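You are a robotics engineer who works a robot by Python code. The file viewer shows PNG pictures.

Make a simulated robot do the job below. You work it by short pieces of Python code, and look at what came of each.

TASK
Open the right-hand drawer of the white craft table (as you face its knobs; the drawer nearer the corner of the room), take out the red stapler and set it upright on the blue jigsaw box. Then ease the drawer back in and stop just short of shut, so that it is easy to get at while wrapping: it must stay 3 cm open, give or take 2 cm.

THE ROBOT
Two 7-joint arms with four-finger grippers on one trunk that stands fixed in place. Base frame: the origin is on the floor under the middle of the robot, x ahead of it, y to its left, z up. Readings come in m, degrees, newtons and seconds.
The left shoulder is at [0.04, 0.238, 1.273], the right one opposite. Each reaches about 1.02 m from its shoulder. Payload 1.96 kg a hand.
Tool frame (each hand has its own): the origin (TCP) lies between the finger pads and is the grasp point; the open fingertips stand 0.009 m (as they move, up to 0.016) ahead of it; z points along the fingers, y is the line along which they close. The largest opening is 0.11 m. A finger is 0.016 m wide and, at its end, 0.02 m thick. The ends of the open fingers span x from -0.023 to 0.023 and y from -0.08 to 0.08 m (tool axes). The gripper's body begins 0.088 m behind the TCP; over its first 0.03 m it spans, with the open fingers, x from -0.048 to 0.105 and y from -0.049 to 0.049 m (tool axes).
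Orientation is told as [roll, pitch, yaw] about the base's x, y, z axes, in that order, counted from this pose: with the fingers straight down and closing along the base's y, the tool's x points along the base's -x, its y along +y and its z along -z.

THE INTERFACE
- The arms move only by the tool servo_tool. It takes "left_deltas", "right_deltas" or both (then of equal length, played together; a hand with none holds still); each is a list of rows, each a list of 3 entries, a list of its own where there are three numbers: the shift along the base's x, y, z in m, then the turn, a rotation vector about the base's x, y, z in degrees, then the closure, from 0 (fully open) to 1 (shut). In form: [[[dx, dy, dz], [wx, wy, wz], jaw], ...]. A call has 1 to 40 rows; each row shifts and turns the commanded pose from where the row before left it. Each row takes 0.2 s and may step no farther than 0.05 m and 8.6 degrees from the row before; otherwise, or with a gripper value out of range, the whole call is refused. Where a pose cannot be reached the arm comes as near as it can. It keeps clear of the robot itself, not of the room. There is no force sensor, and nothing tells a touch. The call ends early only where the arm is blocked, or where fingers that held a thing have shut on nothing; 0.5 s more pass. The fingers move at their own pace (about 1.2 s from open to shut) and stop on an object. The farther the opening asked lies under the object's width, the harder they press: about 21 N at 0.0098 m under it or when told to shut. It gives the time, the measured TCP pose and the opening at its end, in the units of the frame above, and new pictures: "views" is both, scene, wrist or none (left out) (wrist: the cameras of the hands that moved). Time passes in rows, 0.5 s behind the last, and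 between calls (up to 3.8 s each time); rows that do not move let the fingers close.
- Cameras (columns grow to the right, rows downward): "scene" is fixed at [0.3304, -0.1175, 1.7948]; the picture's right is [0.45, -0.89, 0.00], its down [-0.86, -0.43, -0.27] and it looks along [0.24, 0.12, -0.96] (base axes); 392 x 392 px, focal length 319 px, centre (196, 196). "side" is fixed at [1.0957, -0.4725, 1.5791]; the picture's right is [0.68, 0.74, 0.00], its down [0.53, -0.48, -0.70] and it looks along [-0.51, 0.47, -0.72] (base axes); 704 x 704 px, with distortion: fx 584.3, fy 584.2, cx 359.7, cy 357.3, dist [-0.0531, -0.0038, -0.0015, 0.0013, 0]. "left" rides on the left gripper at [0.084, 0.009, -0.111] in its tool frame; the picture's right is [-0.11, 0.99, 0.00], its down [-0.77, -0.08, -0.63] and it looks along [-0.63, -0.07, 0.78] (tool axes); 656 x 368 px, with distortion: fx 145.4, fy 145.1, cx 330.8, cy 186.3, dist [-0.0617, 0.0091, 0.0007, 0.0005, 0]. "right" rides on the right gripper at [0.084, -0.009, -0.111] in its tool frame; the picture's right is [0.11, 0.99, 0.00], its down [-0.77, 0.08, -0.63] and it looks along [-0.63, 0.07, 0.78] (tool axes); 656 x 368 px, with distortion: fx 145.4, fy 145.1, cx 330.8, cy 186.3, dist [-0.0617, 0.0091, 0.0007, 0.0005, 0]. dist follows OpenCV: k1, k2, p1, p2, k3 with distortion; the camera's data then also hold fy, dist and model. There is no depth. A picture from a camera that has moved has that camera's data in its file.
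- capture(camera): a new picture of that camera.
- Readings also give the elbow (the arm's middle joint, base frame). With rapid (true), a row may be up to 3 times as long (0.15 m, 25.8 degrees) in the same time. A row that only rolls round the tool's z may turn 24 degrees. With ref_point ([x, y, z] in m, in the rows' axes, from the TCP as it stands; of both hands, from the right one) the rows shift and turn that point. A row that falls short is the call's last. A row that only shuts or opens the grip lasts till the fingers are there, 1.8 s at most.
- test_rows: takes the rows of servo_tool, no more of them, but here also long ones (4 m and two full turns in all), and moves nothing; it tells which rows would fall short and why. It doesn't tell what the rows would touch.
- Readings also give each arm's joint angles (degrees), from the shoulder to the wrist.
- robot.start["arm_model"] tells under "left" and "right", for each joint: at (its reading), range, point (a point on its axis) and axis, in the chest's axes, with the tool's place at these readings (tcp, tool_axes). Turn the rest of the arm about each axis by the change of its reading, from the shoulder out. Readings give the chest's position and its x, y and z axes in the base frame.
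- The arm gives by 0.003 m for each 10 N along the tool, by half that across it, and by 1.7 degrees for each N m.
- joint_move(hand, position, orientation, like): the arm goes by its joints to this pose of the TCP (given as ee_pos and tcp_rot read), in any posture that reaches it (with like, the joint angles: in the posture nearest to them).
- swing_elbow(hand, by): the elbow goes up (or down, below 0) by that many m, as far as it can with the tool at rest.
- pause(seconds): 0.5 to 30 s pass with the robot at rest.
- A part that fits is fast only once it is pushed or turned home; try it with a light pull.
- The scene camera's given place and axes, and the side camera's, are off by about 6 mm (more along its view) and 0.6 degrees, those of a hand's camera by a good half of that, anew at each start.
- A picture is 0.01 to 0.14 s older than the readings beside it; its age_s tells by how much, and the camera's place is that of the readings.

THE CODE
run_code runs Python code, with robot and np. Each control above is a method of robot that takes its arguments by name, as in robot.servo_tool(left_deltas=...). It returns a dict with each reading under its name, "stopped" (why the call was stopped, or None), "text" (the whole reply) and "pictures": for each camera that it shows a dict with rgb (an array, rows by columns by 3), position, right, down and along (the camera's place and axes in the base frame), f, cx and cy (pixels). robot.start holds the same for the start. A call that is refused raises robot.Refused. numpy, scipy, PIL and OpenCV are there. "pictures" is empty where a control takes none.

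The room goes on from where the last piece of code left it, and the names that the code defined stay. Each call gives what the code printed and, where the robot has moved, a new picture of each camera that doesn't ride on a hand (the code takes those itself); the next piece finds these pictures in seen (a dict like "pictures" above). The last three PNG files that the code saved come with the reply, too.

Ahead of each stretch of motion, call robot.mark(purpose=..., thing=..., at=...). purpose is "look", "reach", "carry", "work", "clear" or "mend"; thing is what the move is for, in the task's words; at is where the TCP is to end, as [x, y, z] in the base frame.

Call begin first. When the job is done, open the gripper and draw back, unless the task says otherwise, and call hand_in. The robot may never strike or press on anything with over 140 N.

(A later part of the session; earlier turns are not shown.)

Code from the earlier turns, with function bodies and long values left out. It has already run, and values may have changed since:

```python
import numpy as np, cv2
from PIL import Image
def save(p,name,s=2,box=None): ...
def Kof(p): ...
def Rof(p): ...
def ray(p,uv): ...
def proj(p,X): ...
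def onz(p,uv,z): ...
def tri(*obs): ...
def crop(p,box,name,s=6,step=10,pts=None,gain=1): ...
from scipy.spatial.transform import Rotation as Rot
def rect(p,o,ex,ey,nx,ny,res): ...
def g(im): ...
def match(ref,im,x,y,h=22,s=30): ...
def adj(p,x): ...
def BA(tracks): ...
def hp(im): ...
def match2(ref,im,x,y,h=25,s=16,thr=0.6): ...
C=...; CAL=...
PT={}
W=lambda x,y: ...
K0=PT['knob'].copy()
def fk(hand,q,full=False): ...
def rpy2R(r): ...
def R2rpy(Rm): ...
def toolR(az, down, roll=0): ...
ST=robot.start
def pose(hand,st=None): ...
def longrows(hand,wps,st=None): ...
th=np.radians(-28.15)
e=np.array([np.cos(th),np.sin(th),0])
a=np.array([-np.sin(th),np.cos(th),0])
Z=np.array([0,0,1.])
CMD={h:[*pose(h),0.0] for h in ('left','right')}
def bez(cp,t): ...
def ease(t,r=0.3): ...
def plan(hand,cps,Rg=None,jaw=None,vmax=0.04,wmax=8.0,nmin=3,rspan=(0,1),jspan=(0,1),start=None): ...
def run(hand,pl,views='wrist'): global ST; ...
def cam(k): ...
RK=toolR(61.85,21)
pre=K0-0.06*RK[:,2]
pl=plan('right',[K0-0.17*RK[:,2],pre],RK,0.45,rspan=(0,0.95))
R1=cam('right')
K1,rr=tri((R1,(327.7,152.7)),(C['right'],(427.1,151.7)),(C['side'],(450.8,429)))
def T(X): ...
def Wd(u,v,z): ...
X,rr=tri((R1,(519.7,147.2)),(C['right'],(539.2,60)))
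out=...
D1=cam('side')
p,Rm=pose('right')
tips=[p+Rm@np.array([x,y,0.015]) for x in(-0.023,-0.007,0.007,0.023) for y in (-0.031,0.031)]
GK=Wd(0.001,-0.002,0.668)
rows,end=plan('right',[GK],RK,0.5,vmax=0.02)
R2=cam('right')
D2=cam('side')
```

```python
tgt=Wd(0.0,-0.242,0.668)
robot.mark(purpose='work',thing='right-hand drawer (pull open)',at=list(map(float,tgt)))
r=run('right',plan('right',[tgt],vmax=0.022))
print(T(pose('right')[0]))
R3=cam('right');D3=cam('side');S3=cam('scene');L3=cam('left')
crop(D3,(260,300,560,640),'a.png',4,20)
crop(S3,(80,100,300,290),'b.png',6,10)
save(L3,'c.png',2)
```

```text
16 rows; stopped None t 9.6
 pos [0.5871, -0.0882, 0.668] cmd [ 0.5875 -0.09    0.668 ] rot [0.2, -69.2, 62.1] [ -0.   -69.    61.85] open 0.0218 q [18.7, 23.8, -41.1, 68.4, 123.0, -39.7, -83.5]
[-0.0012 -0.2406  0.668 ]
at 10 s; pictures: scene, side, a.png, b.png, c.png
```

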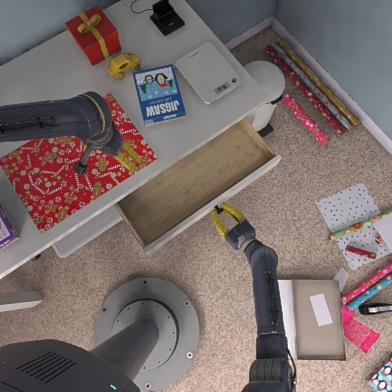

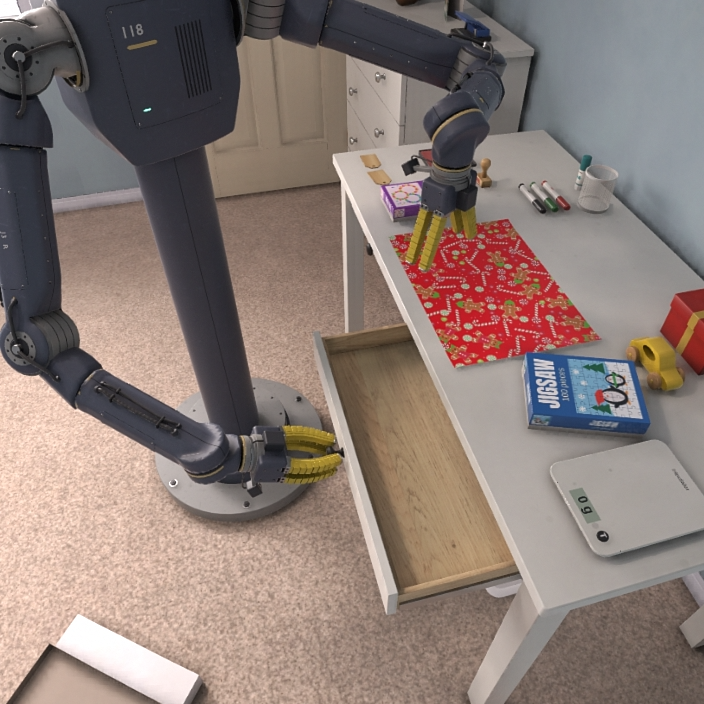

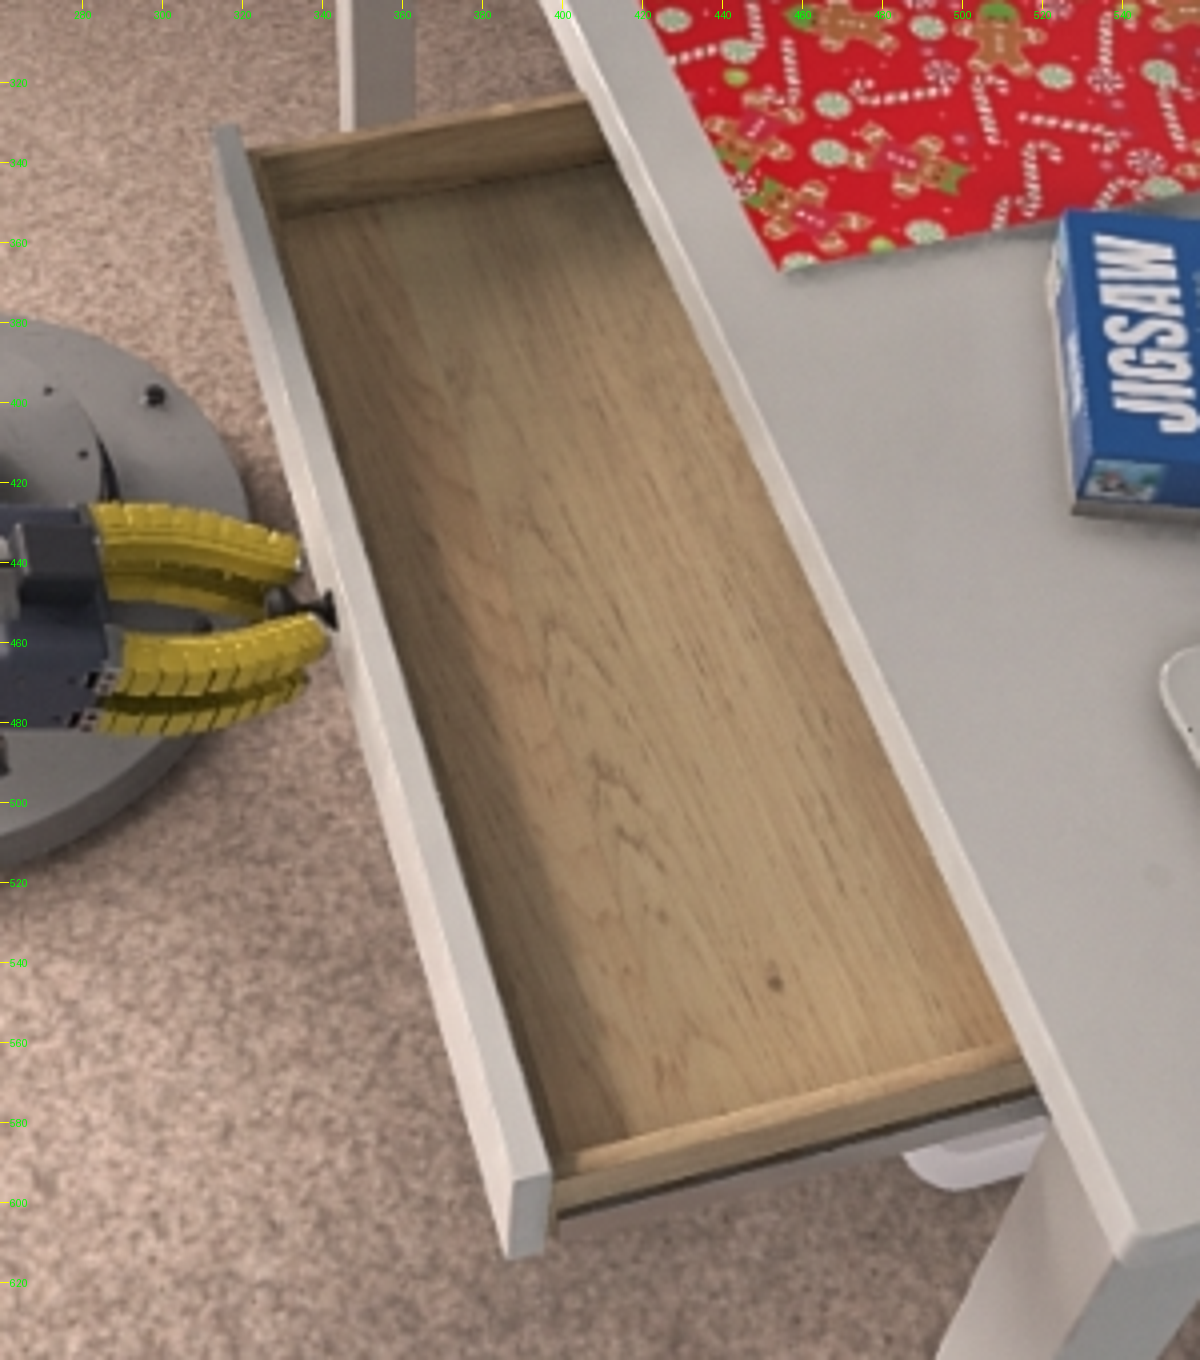

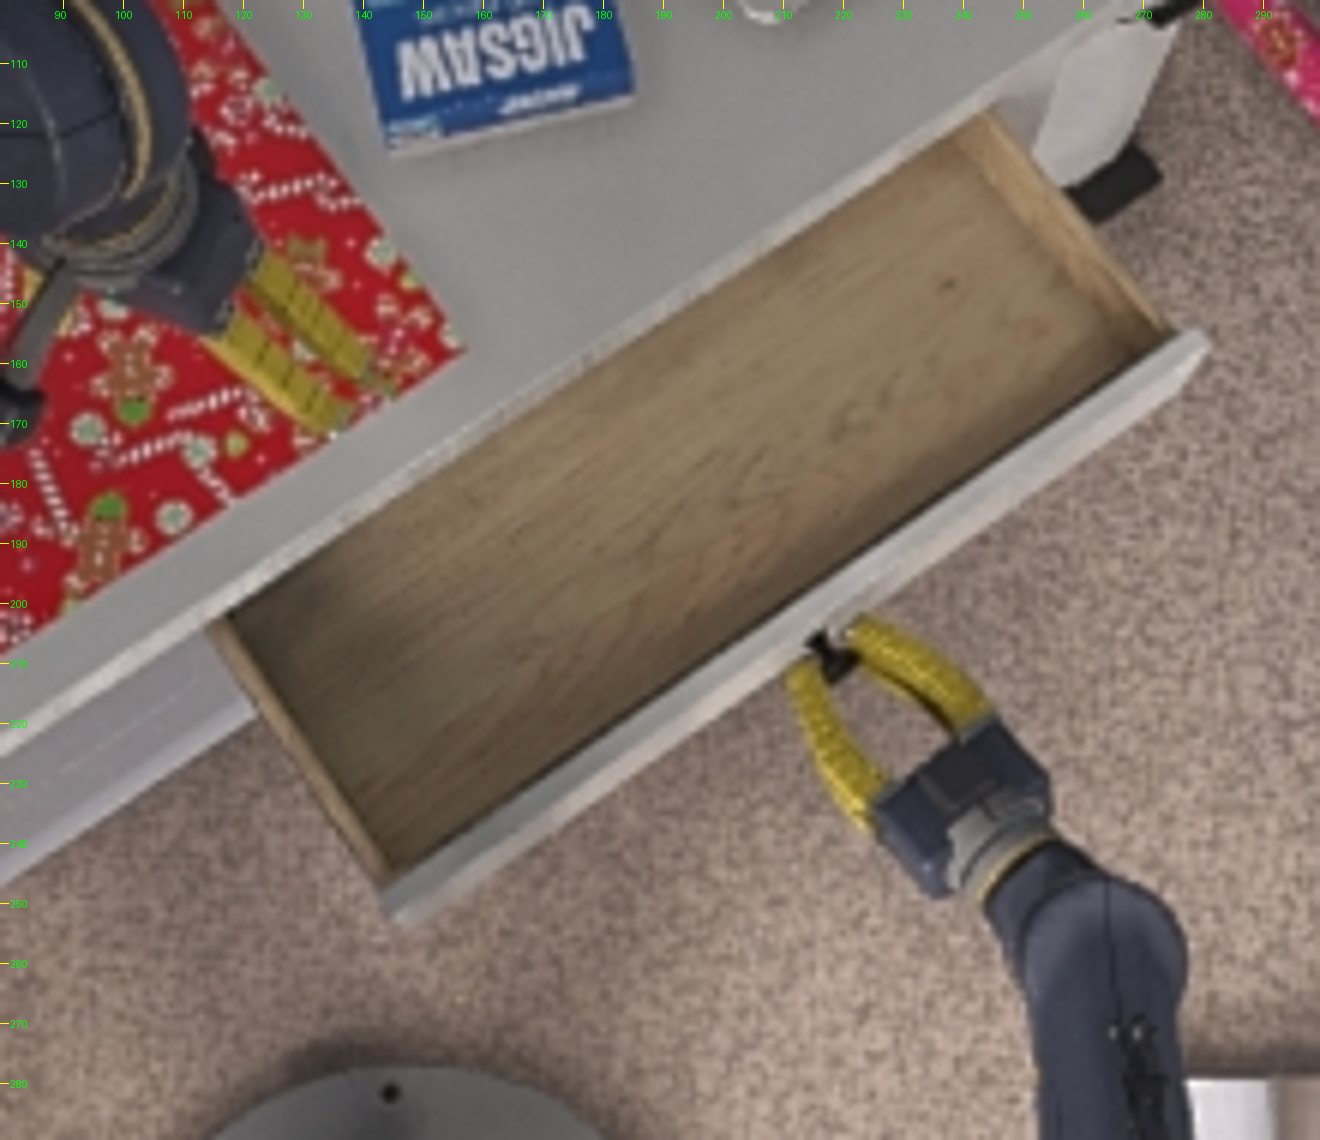

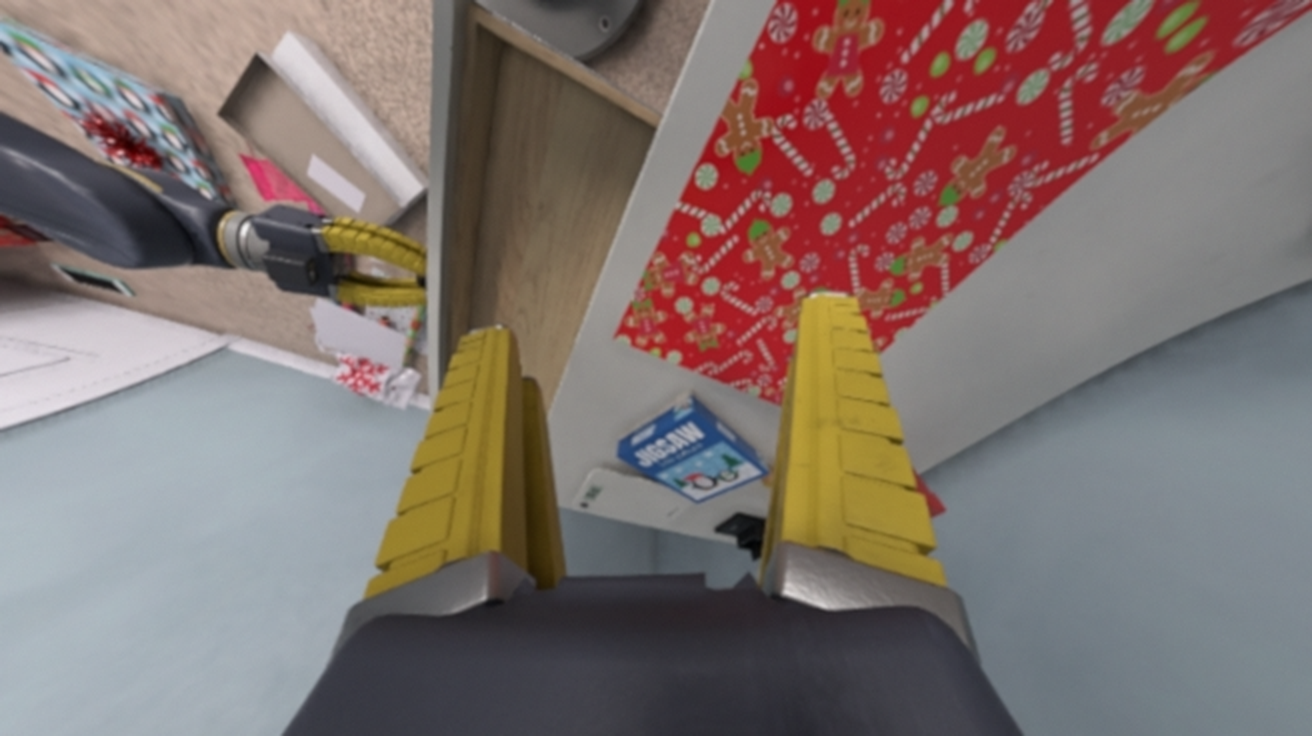

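```python
print(T(onz(D3,(543,130),0.751)),T(onz(D3,(333,153.5),0.751)))
# drawer front top corners, floor knot
for n,ob in {'FRtop':[(D3,(387.3,594.3)),(S3,(281.3,156.8))],'FLtop':[(D3,(313,331.5)),(S3,(146,253.5))],'knot':[(D3,(453.2,545.2)),(S3,(237.5,147))]}.items():
    X,rr=tri(*ob);print(n,T(X),rr)
for pull in (0.36,0.42,0.48): print(pull,Wd(-0.3,0.025-pull,0.7),Wd(0.3,0.025-pull,0.7))
print(T([0,0,0.]))
print(robot.test_rows(right_deltas=longrows('right',[(Wd(0,-0.37,0.668),RK,1),(Wd(0,-0.46,0.668),RK,1)]))['text'])
save(R3,'a.png',2)
```

```text
[-1.0043  0.6825  0.751 ] [-1.0074 -0.0117  0.751 ]
FRtop [ 0.2968 -0.2142  0.7094] [0.0006, 0.0006]
FLtop [-0.2967 -0.2162  0.7077] [0.0038, 0.0038]
knot [ 0.2159 -0.0711  0.6391] [0.0002, 0.0002]
0.36 [ 0.2791 -0.0305  0.7   ] [ 0.8081 -0.3136  0.7   ]
0.42 [ 0.2508 -0.0834  0.7   ] [ 0.7798 -0.3665  0.7   ]
0.48 [ 0.2225 -0.1363  0.7   ] [ 0.7515 -0.4194  0.7   ]
[-0.5604 -0.4398  0.    ]
every row is in reach
at 10 s; pictures: scene, side, a.png
```

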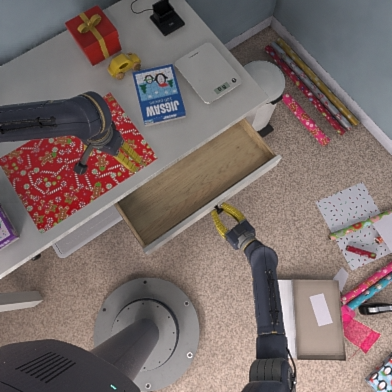

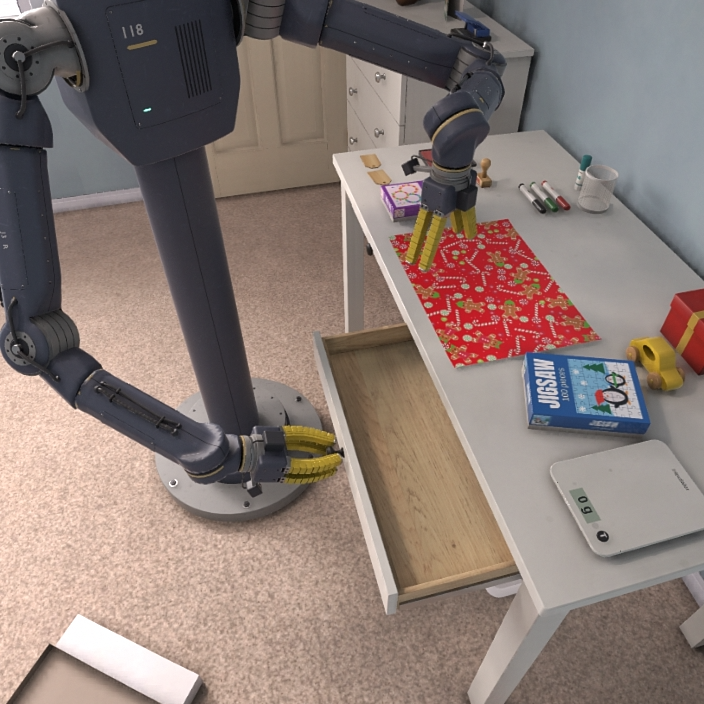

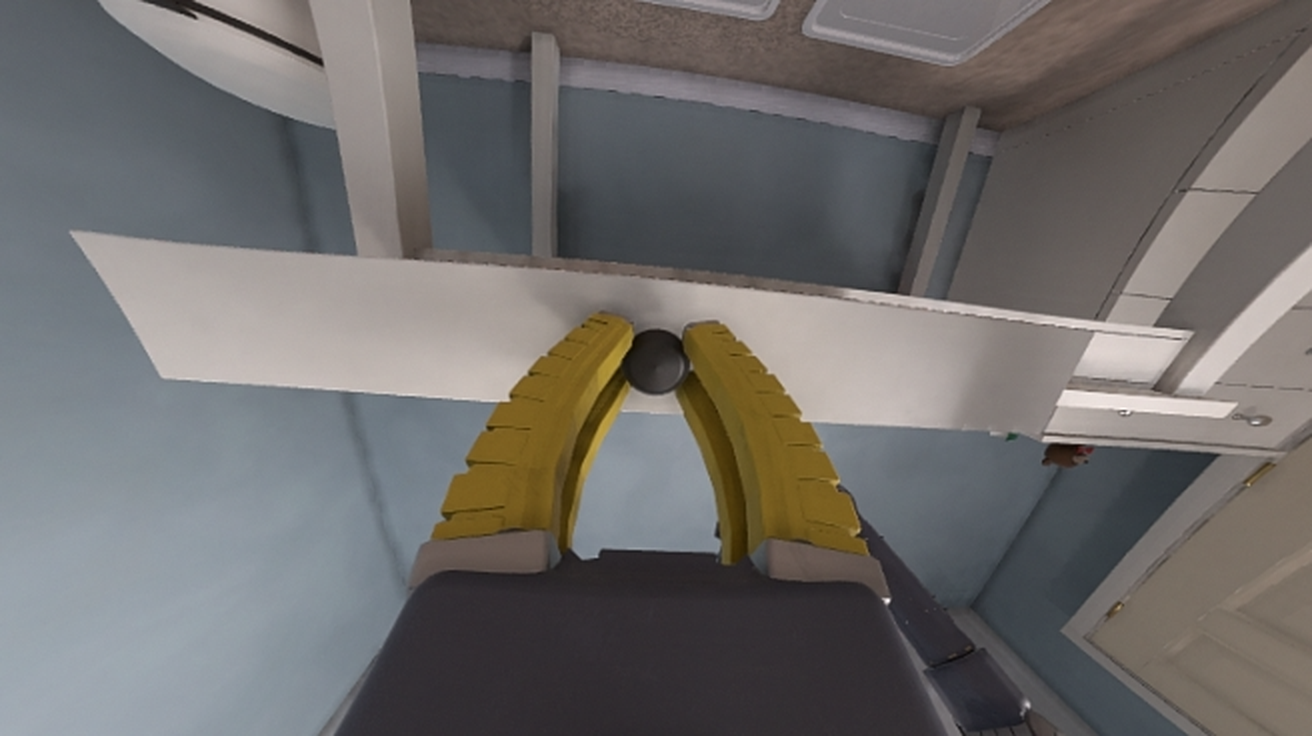

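```python
tgt=Wd(0.0,-0.372,0.668)
robot.mark(purpose='work',thing='right-hand drawer (pull open)',at=list(map(float,tgt)))
r=run('right',plan('right',[tgt],vmax=0.018))
print(T(pose('right')[0]))
R4=cam('right');D4=cam('side');S4=cam('scene');L4=cam('left')
crop(D4,(230,300,560,660),'a.png',4,20)
crop(S4,(80,100,320,300),'b.png',6,10)
save(L4,'c.png',2)
```

```text
11 rows; stopped None t 12.2
 pos [0.5245, -0.2032, 0.6693] cmd [ 0.5261 -0.2046  0.668 ] rot [0.2, -69.2, 62.1] [ -0.   -69.    61.85] open 0.0223 q [9.2, 33.9, -33.4, 74.6, 132.2, -47.1, -88.0]
[-0.0021 -0.3715  0.6693]
at 12 s; pictures: scene, side, a.png, b.png, c.png
```

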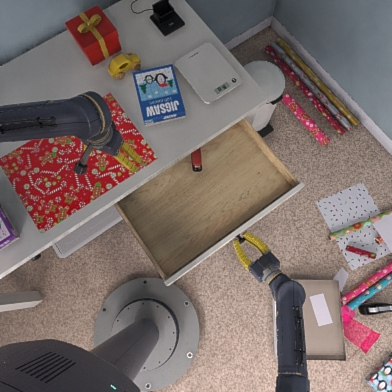

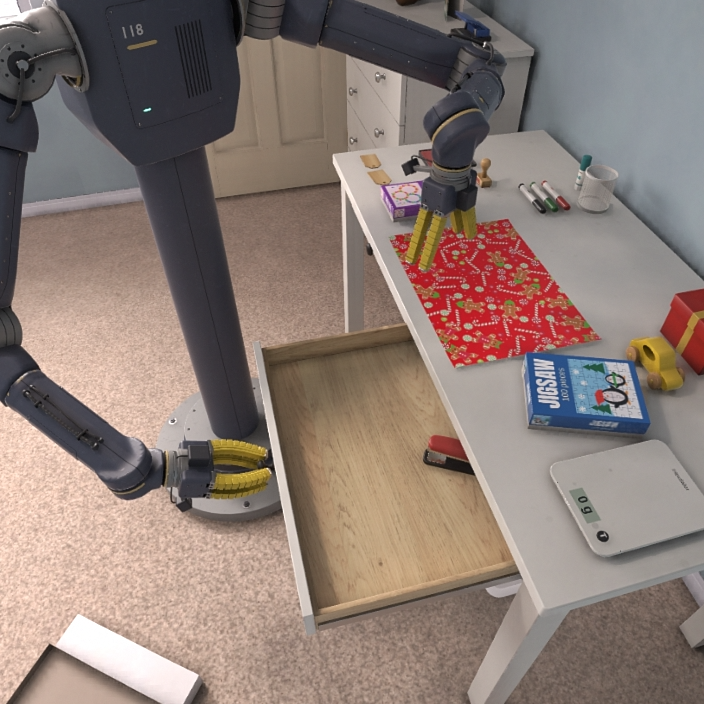

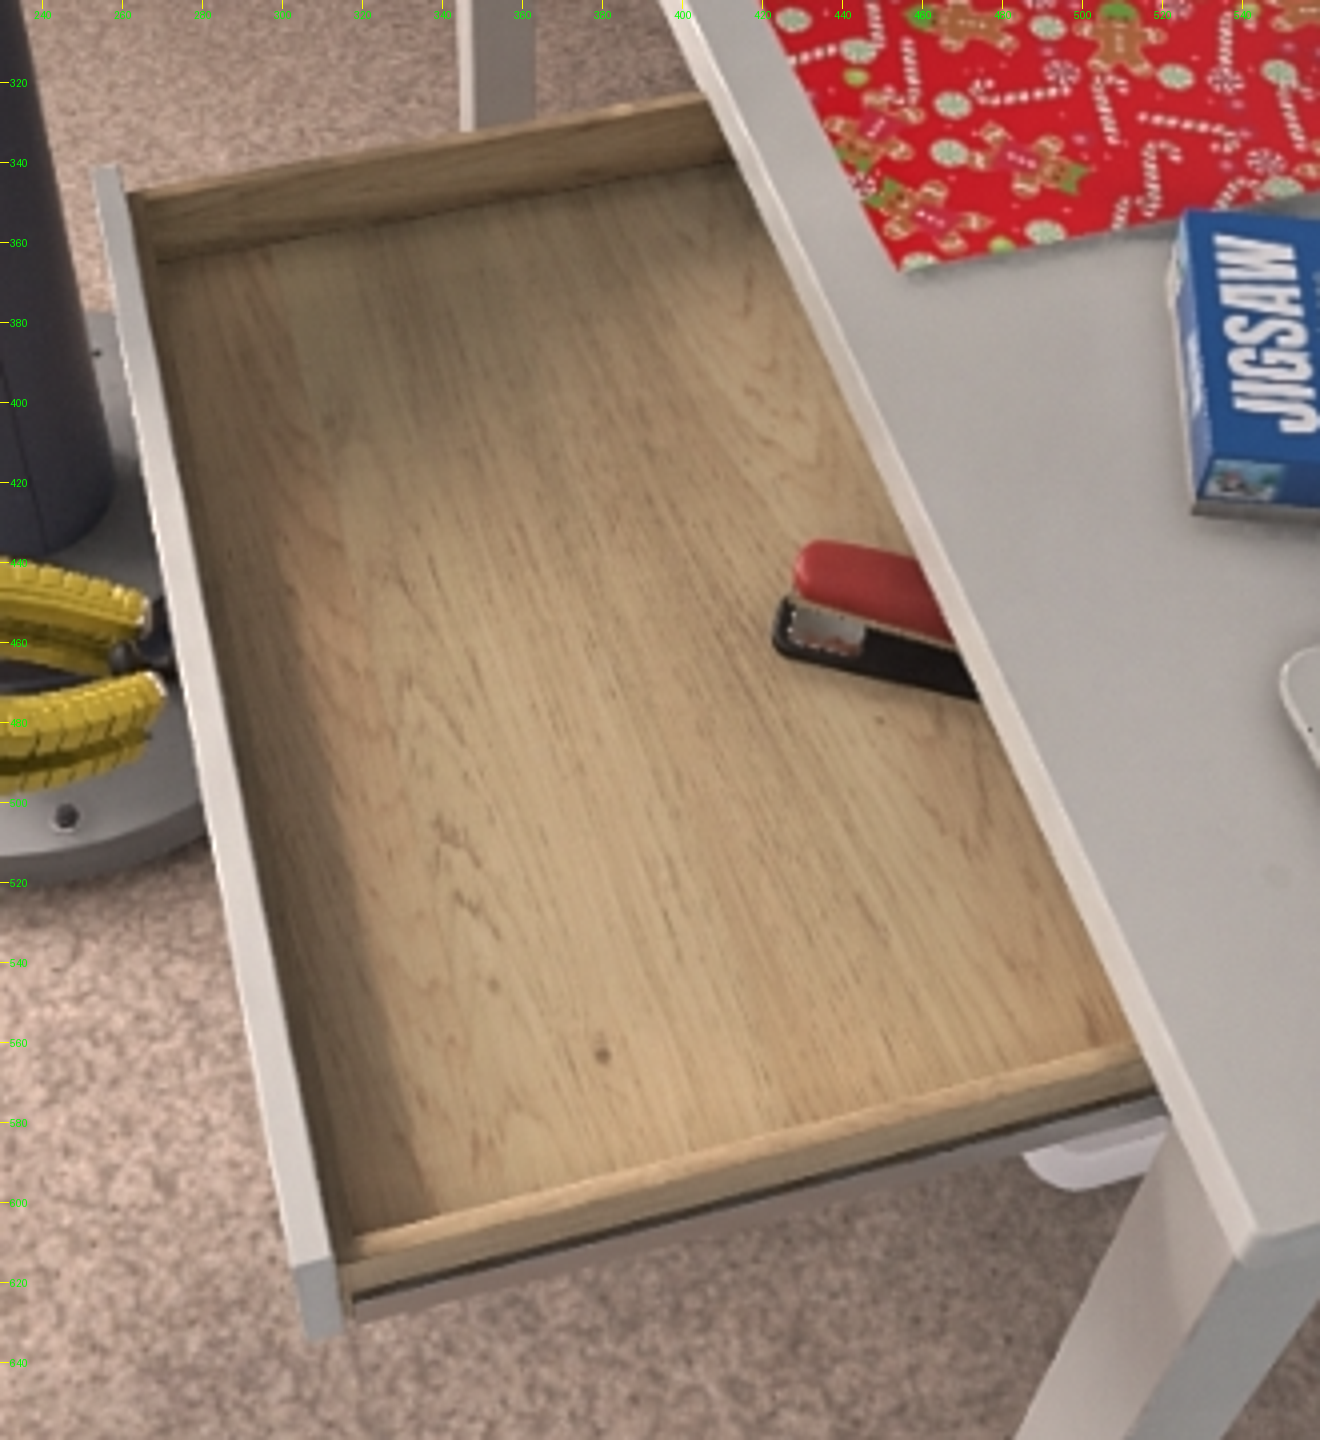

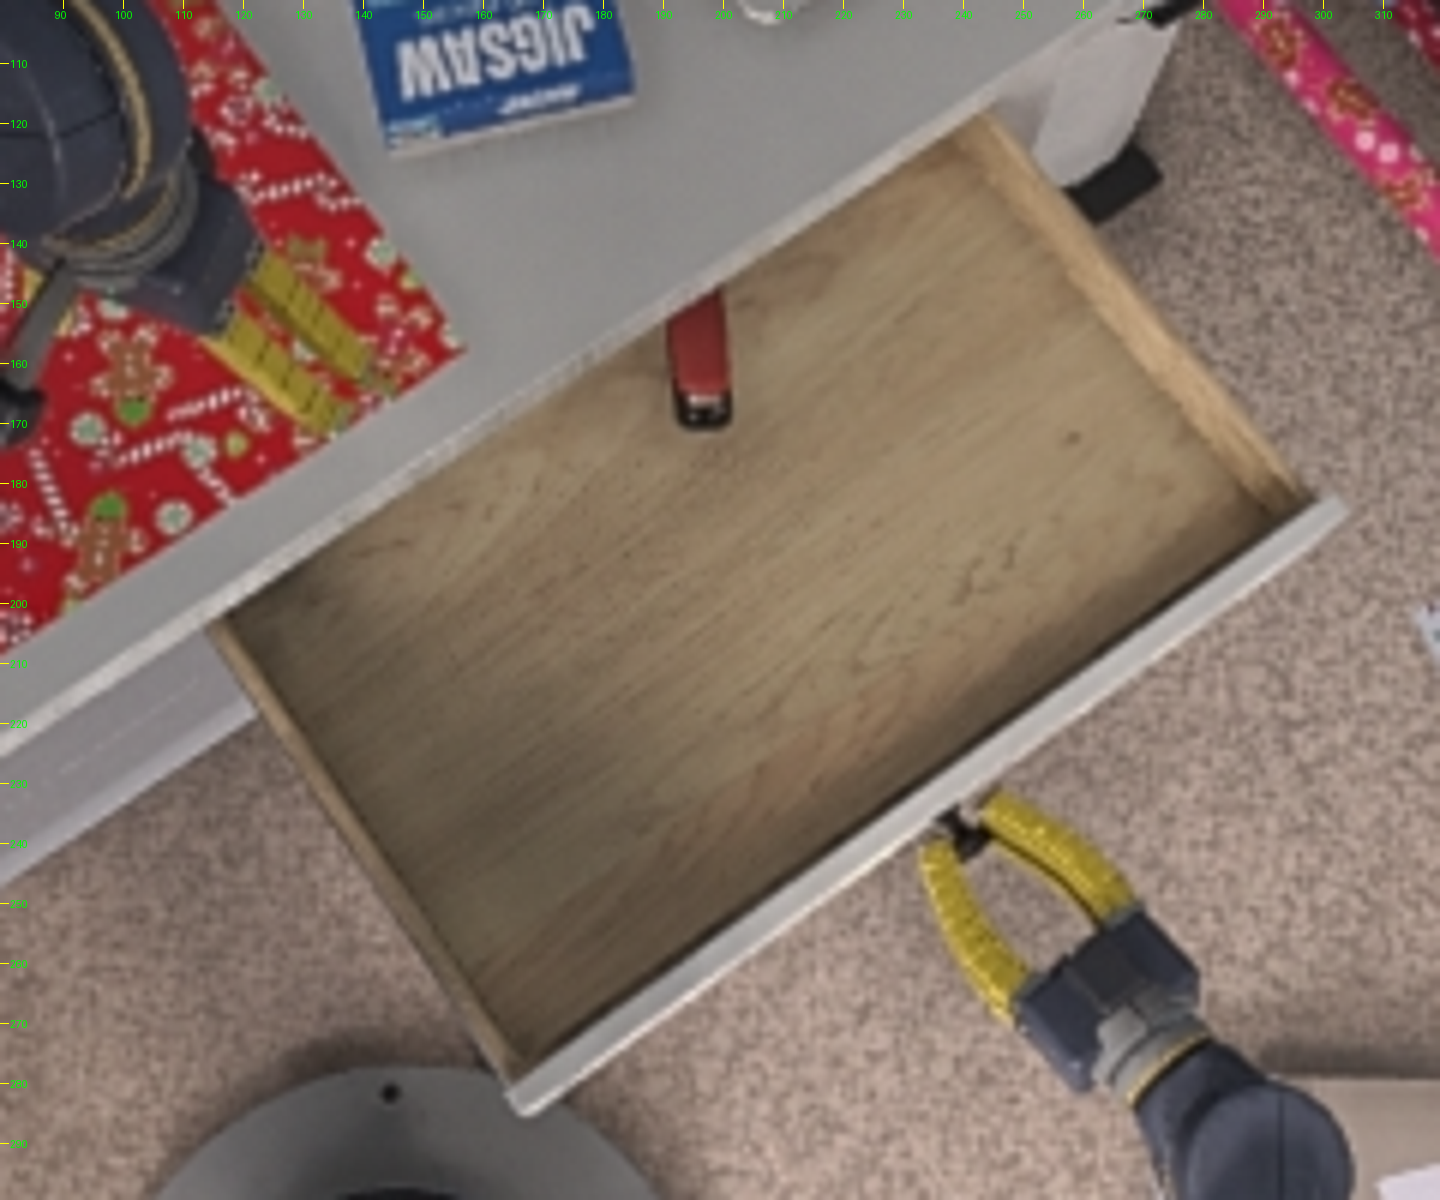

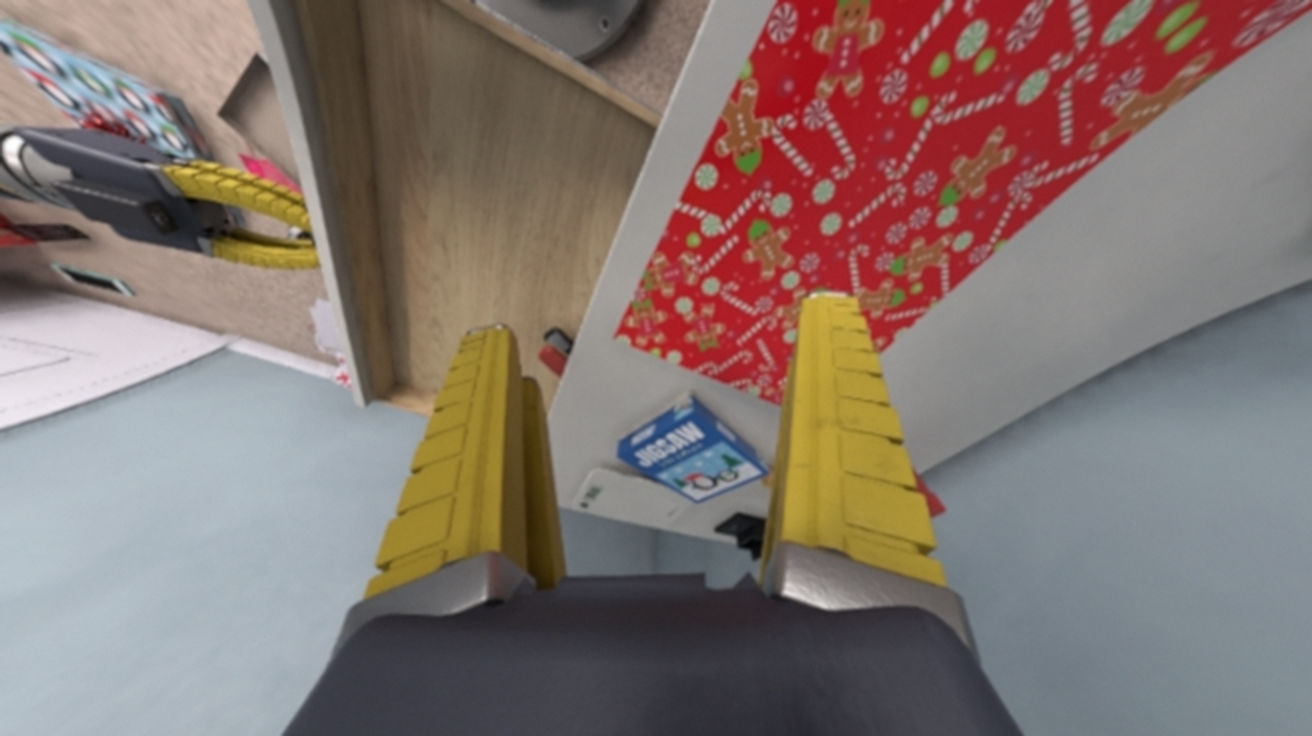

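```python
crop(D4,(410,420,490,490),'a.png',14,5,gain=1.5)
crop(S4,(180,135,220,180),'b.png',20,5,gain=1.5)
zf=0.639
for uv in [(423.5,463.5),(474,474)]: print('side base edge',T(onz(D4,uv,zf)),onz(D4,uv,zf))
for uv in [(196.7,171.3),(195.3,150)]: print('scene',T(onz(S4,uv,zf)),onz(S4,uv,zf))
X,rr=tri((D4,(429,439.5)),(S4,(196.3,163.5)),(L4,(269.5,177)));print(T(X),rr)
```

```text
side base edge [ 0.0437 -0.0678  0.639 ] [0.7082 0.043  0.639 ]
side base edge [0.0899 0.0171 0.639 ] [0.7889 0.096  0.639 ]
scene [ 0.027  -0.0604  0.639 ] [0.6969 0.0573 0.639 ]
scene [0.0736 0.0145 0.639 ] [0.7733 0.1014 0.639 ]
[ 0.0321 -0.0562  0.7006] [0.0029, 0.0039, 0.0016]
at 12 s; pictures: a.png, b.png
```

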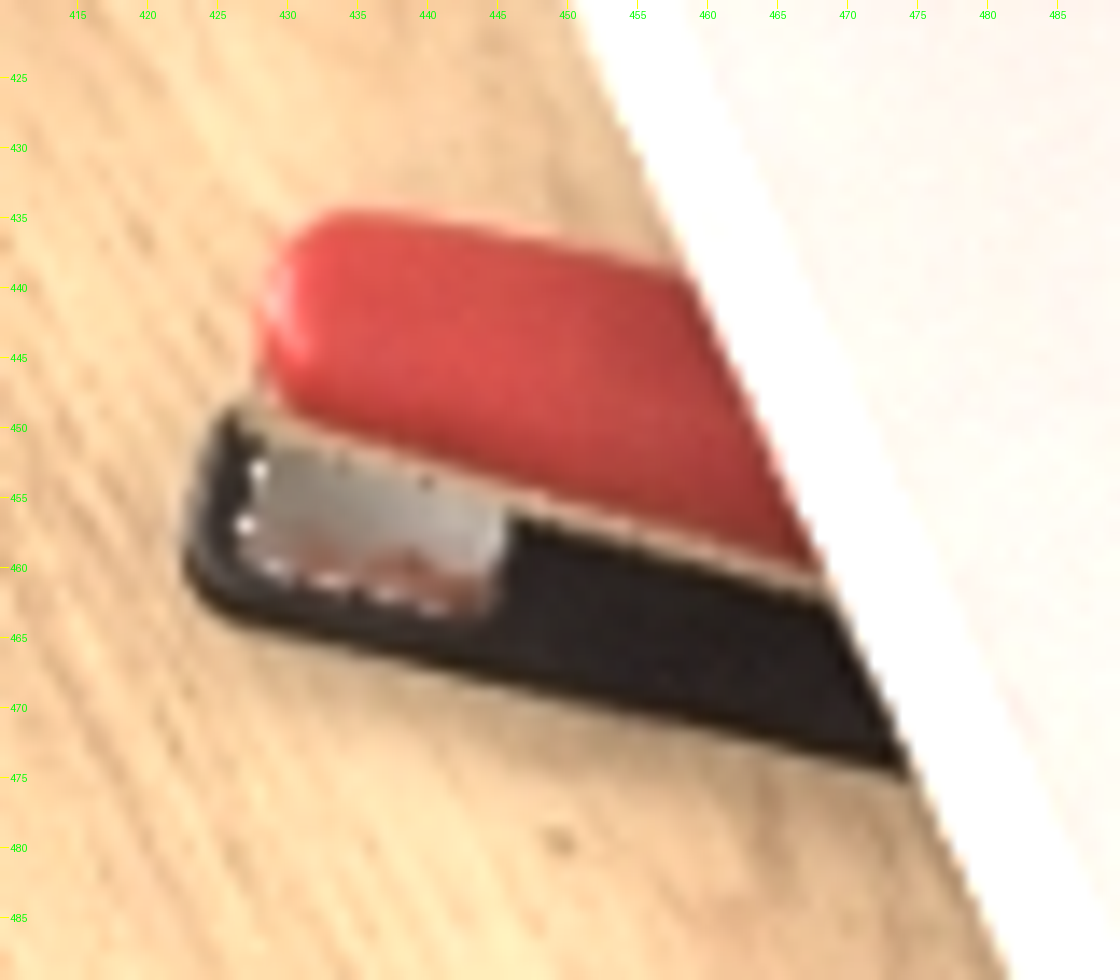

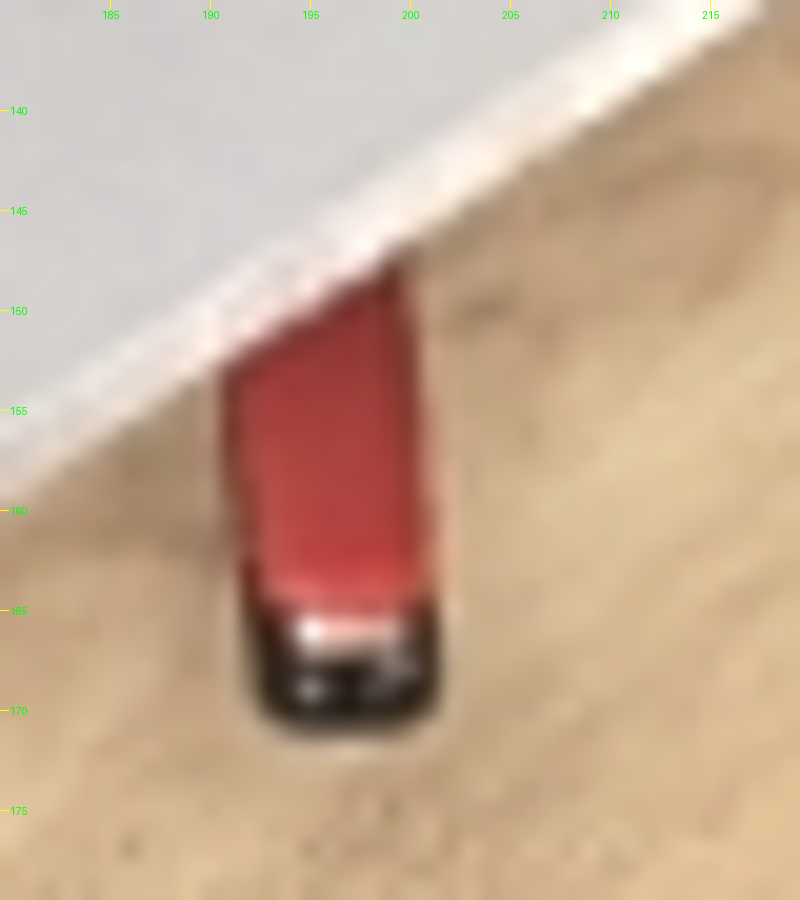

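```python
tgt=Wd(-0.001,-0.446,0.668)
robot.mark(purpose='work',thing='right-hand drawer (pull open)',at=list(map(float,tgt)))
r=run('right',plan('right',[tgt],vmax=0.012))
print(T(pose('right')[0]))
R5=cam('right');D5=cam('side');S5=cam('scene');L5=cam('left')
crop(D5,(375,425,495,505),'a.png',11,5,gain=1.3)
crop(S5,(180,135,235,195),'b.png',16,5,gain=1.5)
crop(L5,(230,150,300,220),'c.png',14,5,gain=1.5)
```

```text
9 rows; stopped None t 14.3
 pos [0.491, -0.2666, 0.6697] cmd [ 0.4903 -0.2694  0.668 ] rot [0.1, -69.2, 62.1] [ -0.   -69.    61.85] open 0.0218 q [4.1, 38.5, -28.6, 75.1, 138.8, -52.7, -91.6]
[-0.0017 -0.4432  0.6697]
at 14 s; pictures: scene, side, a.png, b.png, c.png
```

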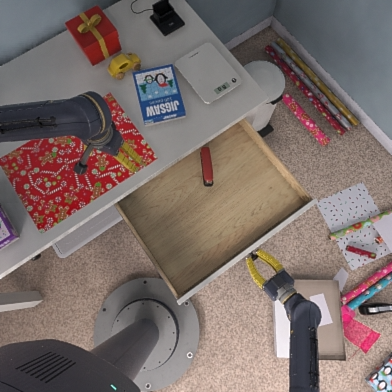

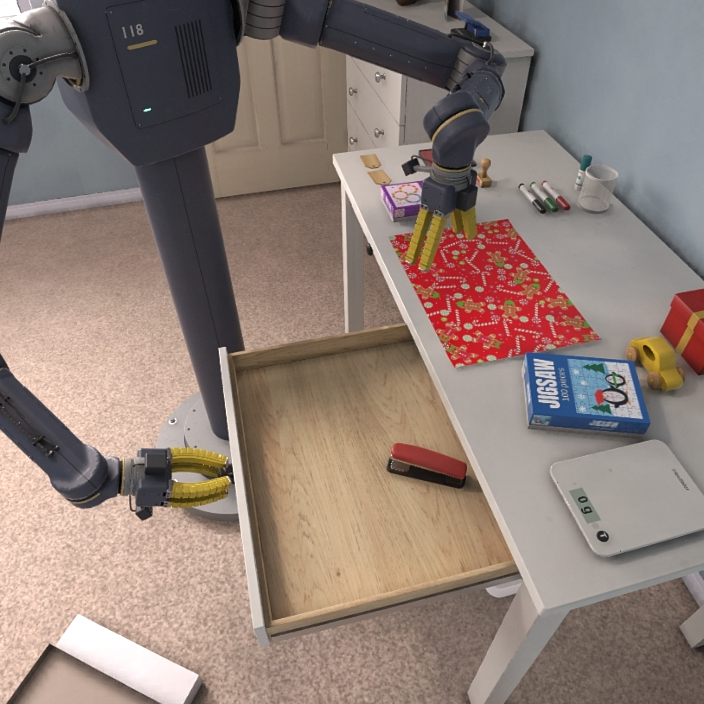

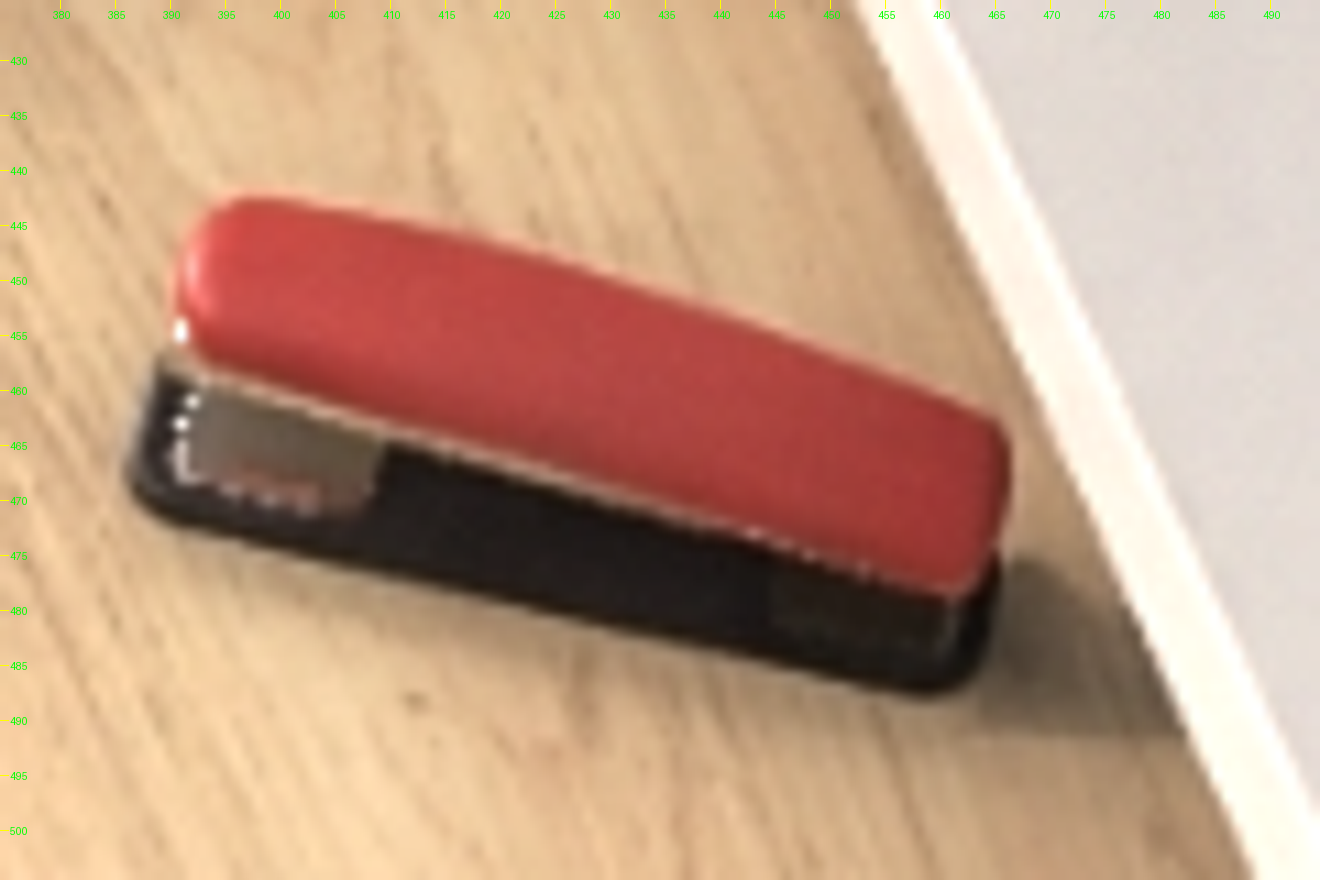

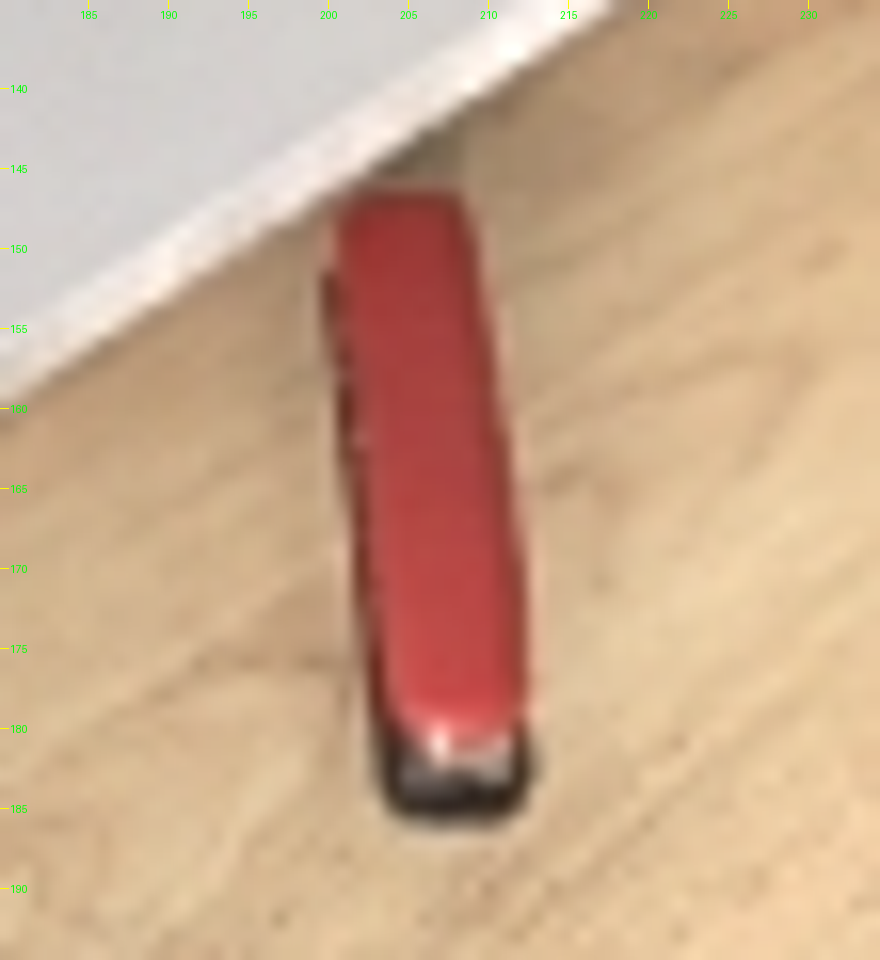

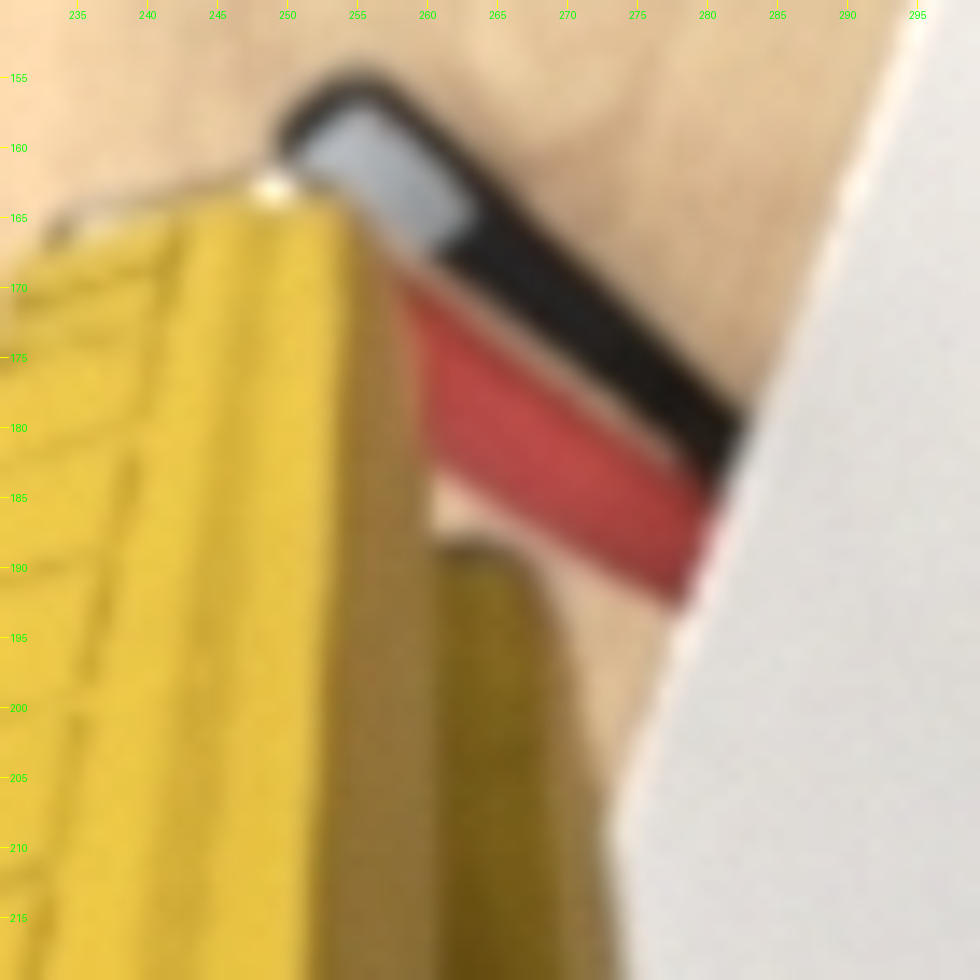

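```python
A1,A2=onz(D5,(390,472.3),zf),onz(D5,(458,487.8),zf)
B1,B2=onz(L5,(257,154.5),zf),onz(L5,(283,179),zf)
print(A1,A2,np.degrees(np.arctan2(*(A2-A1)[1::-1])),B1,B2,np.degrees(np.arctan2(*(B2-B1)[1::-1])))
F1=onz(S5,(208,186.2),zf);print(F1)
print('spot',tri((D5,(412.2,488)),(S5,(217,170.5))))
print('anvil',tri((D5,(399.5,465.5)),(L5,(257,162.5))))
azS=33.0;s_=np.array([np.cos(np.radians(azS)),np.sin(np.radians(azS)),0]);n_=np.cross(Z,s_)
print('lateral',A1@n_,A2@n_,B1@n_,B2@n_,F1@n_,'long',F1@s_,onz(D5,(387,463),zf+0.005)@s_,onz(D5,(465,479),zf+0.008)@s_)
lat=(A1@n_+A2@n_+B1@n_+B2@n_)/4
out=[]
for p,off in ((D5,-0.016),(D5,0.0),(L5,0.016)):
    o=s_*(F1@s_-0.02)+n_*(lat+off)+Z*0.73
    im=rect(p,o,s_,-Z,1000,500,0.0002).copy()
    for z in range(0,500,50): im[z,::6]=(0,255,0)
    for x in range(0,1000,100): im[::6,x]=(0,255,0)
    out.append(im)
Image.fromarray(np.vstack(out)).save('a.png')
BC=np.mean([PT[k] for k in('J1','J2','J3','J4')],0);bl=(PT['J3']-PT['J2']+PT['J4']-PT['J1'])/2
print(BC,np.linalg.norm(bl),np.degrees(np.arctan2(bl[1],bl[0])),np.linalg.norm(PT['J1']-PT['J2']))
```

```text
[ 0.6791 -0.0181  0.639 ] [0.7883 0.0511 0.639 ] 32.34966767003764 [0.6586 0.0083 0.639 ] [0.7575 0.0703 0.639 ] 32.05336188486029
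[ 0.6625 -0.0075  0.639 ]
spot (array([ 0.7329, -0.0122,  0.6422]), [0.0011, 0.0011])
anvil (array([0.6835, 0.0025, 0.6459]), [0.0001, 0.0001])
lateral -0.38507097802194906 -0.38653874229685575 -0.3516884236812396 -0.3536164136159802 -0.3671611026696148 long 0.551527498238122 0.5500999558050106 0.6986427625331253
[0.8553 0.2908 0.7968] 0.20098529453421698 40.96246570498023 0.14964336042467657
at 14 s; pictures: a.png
```

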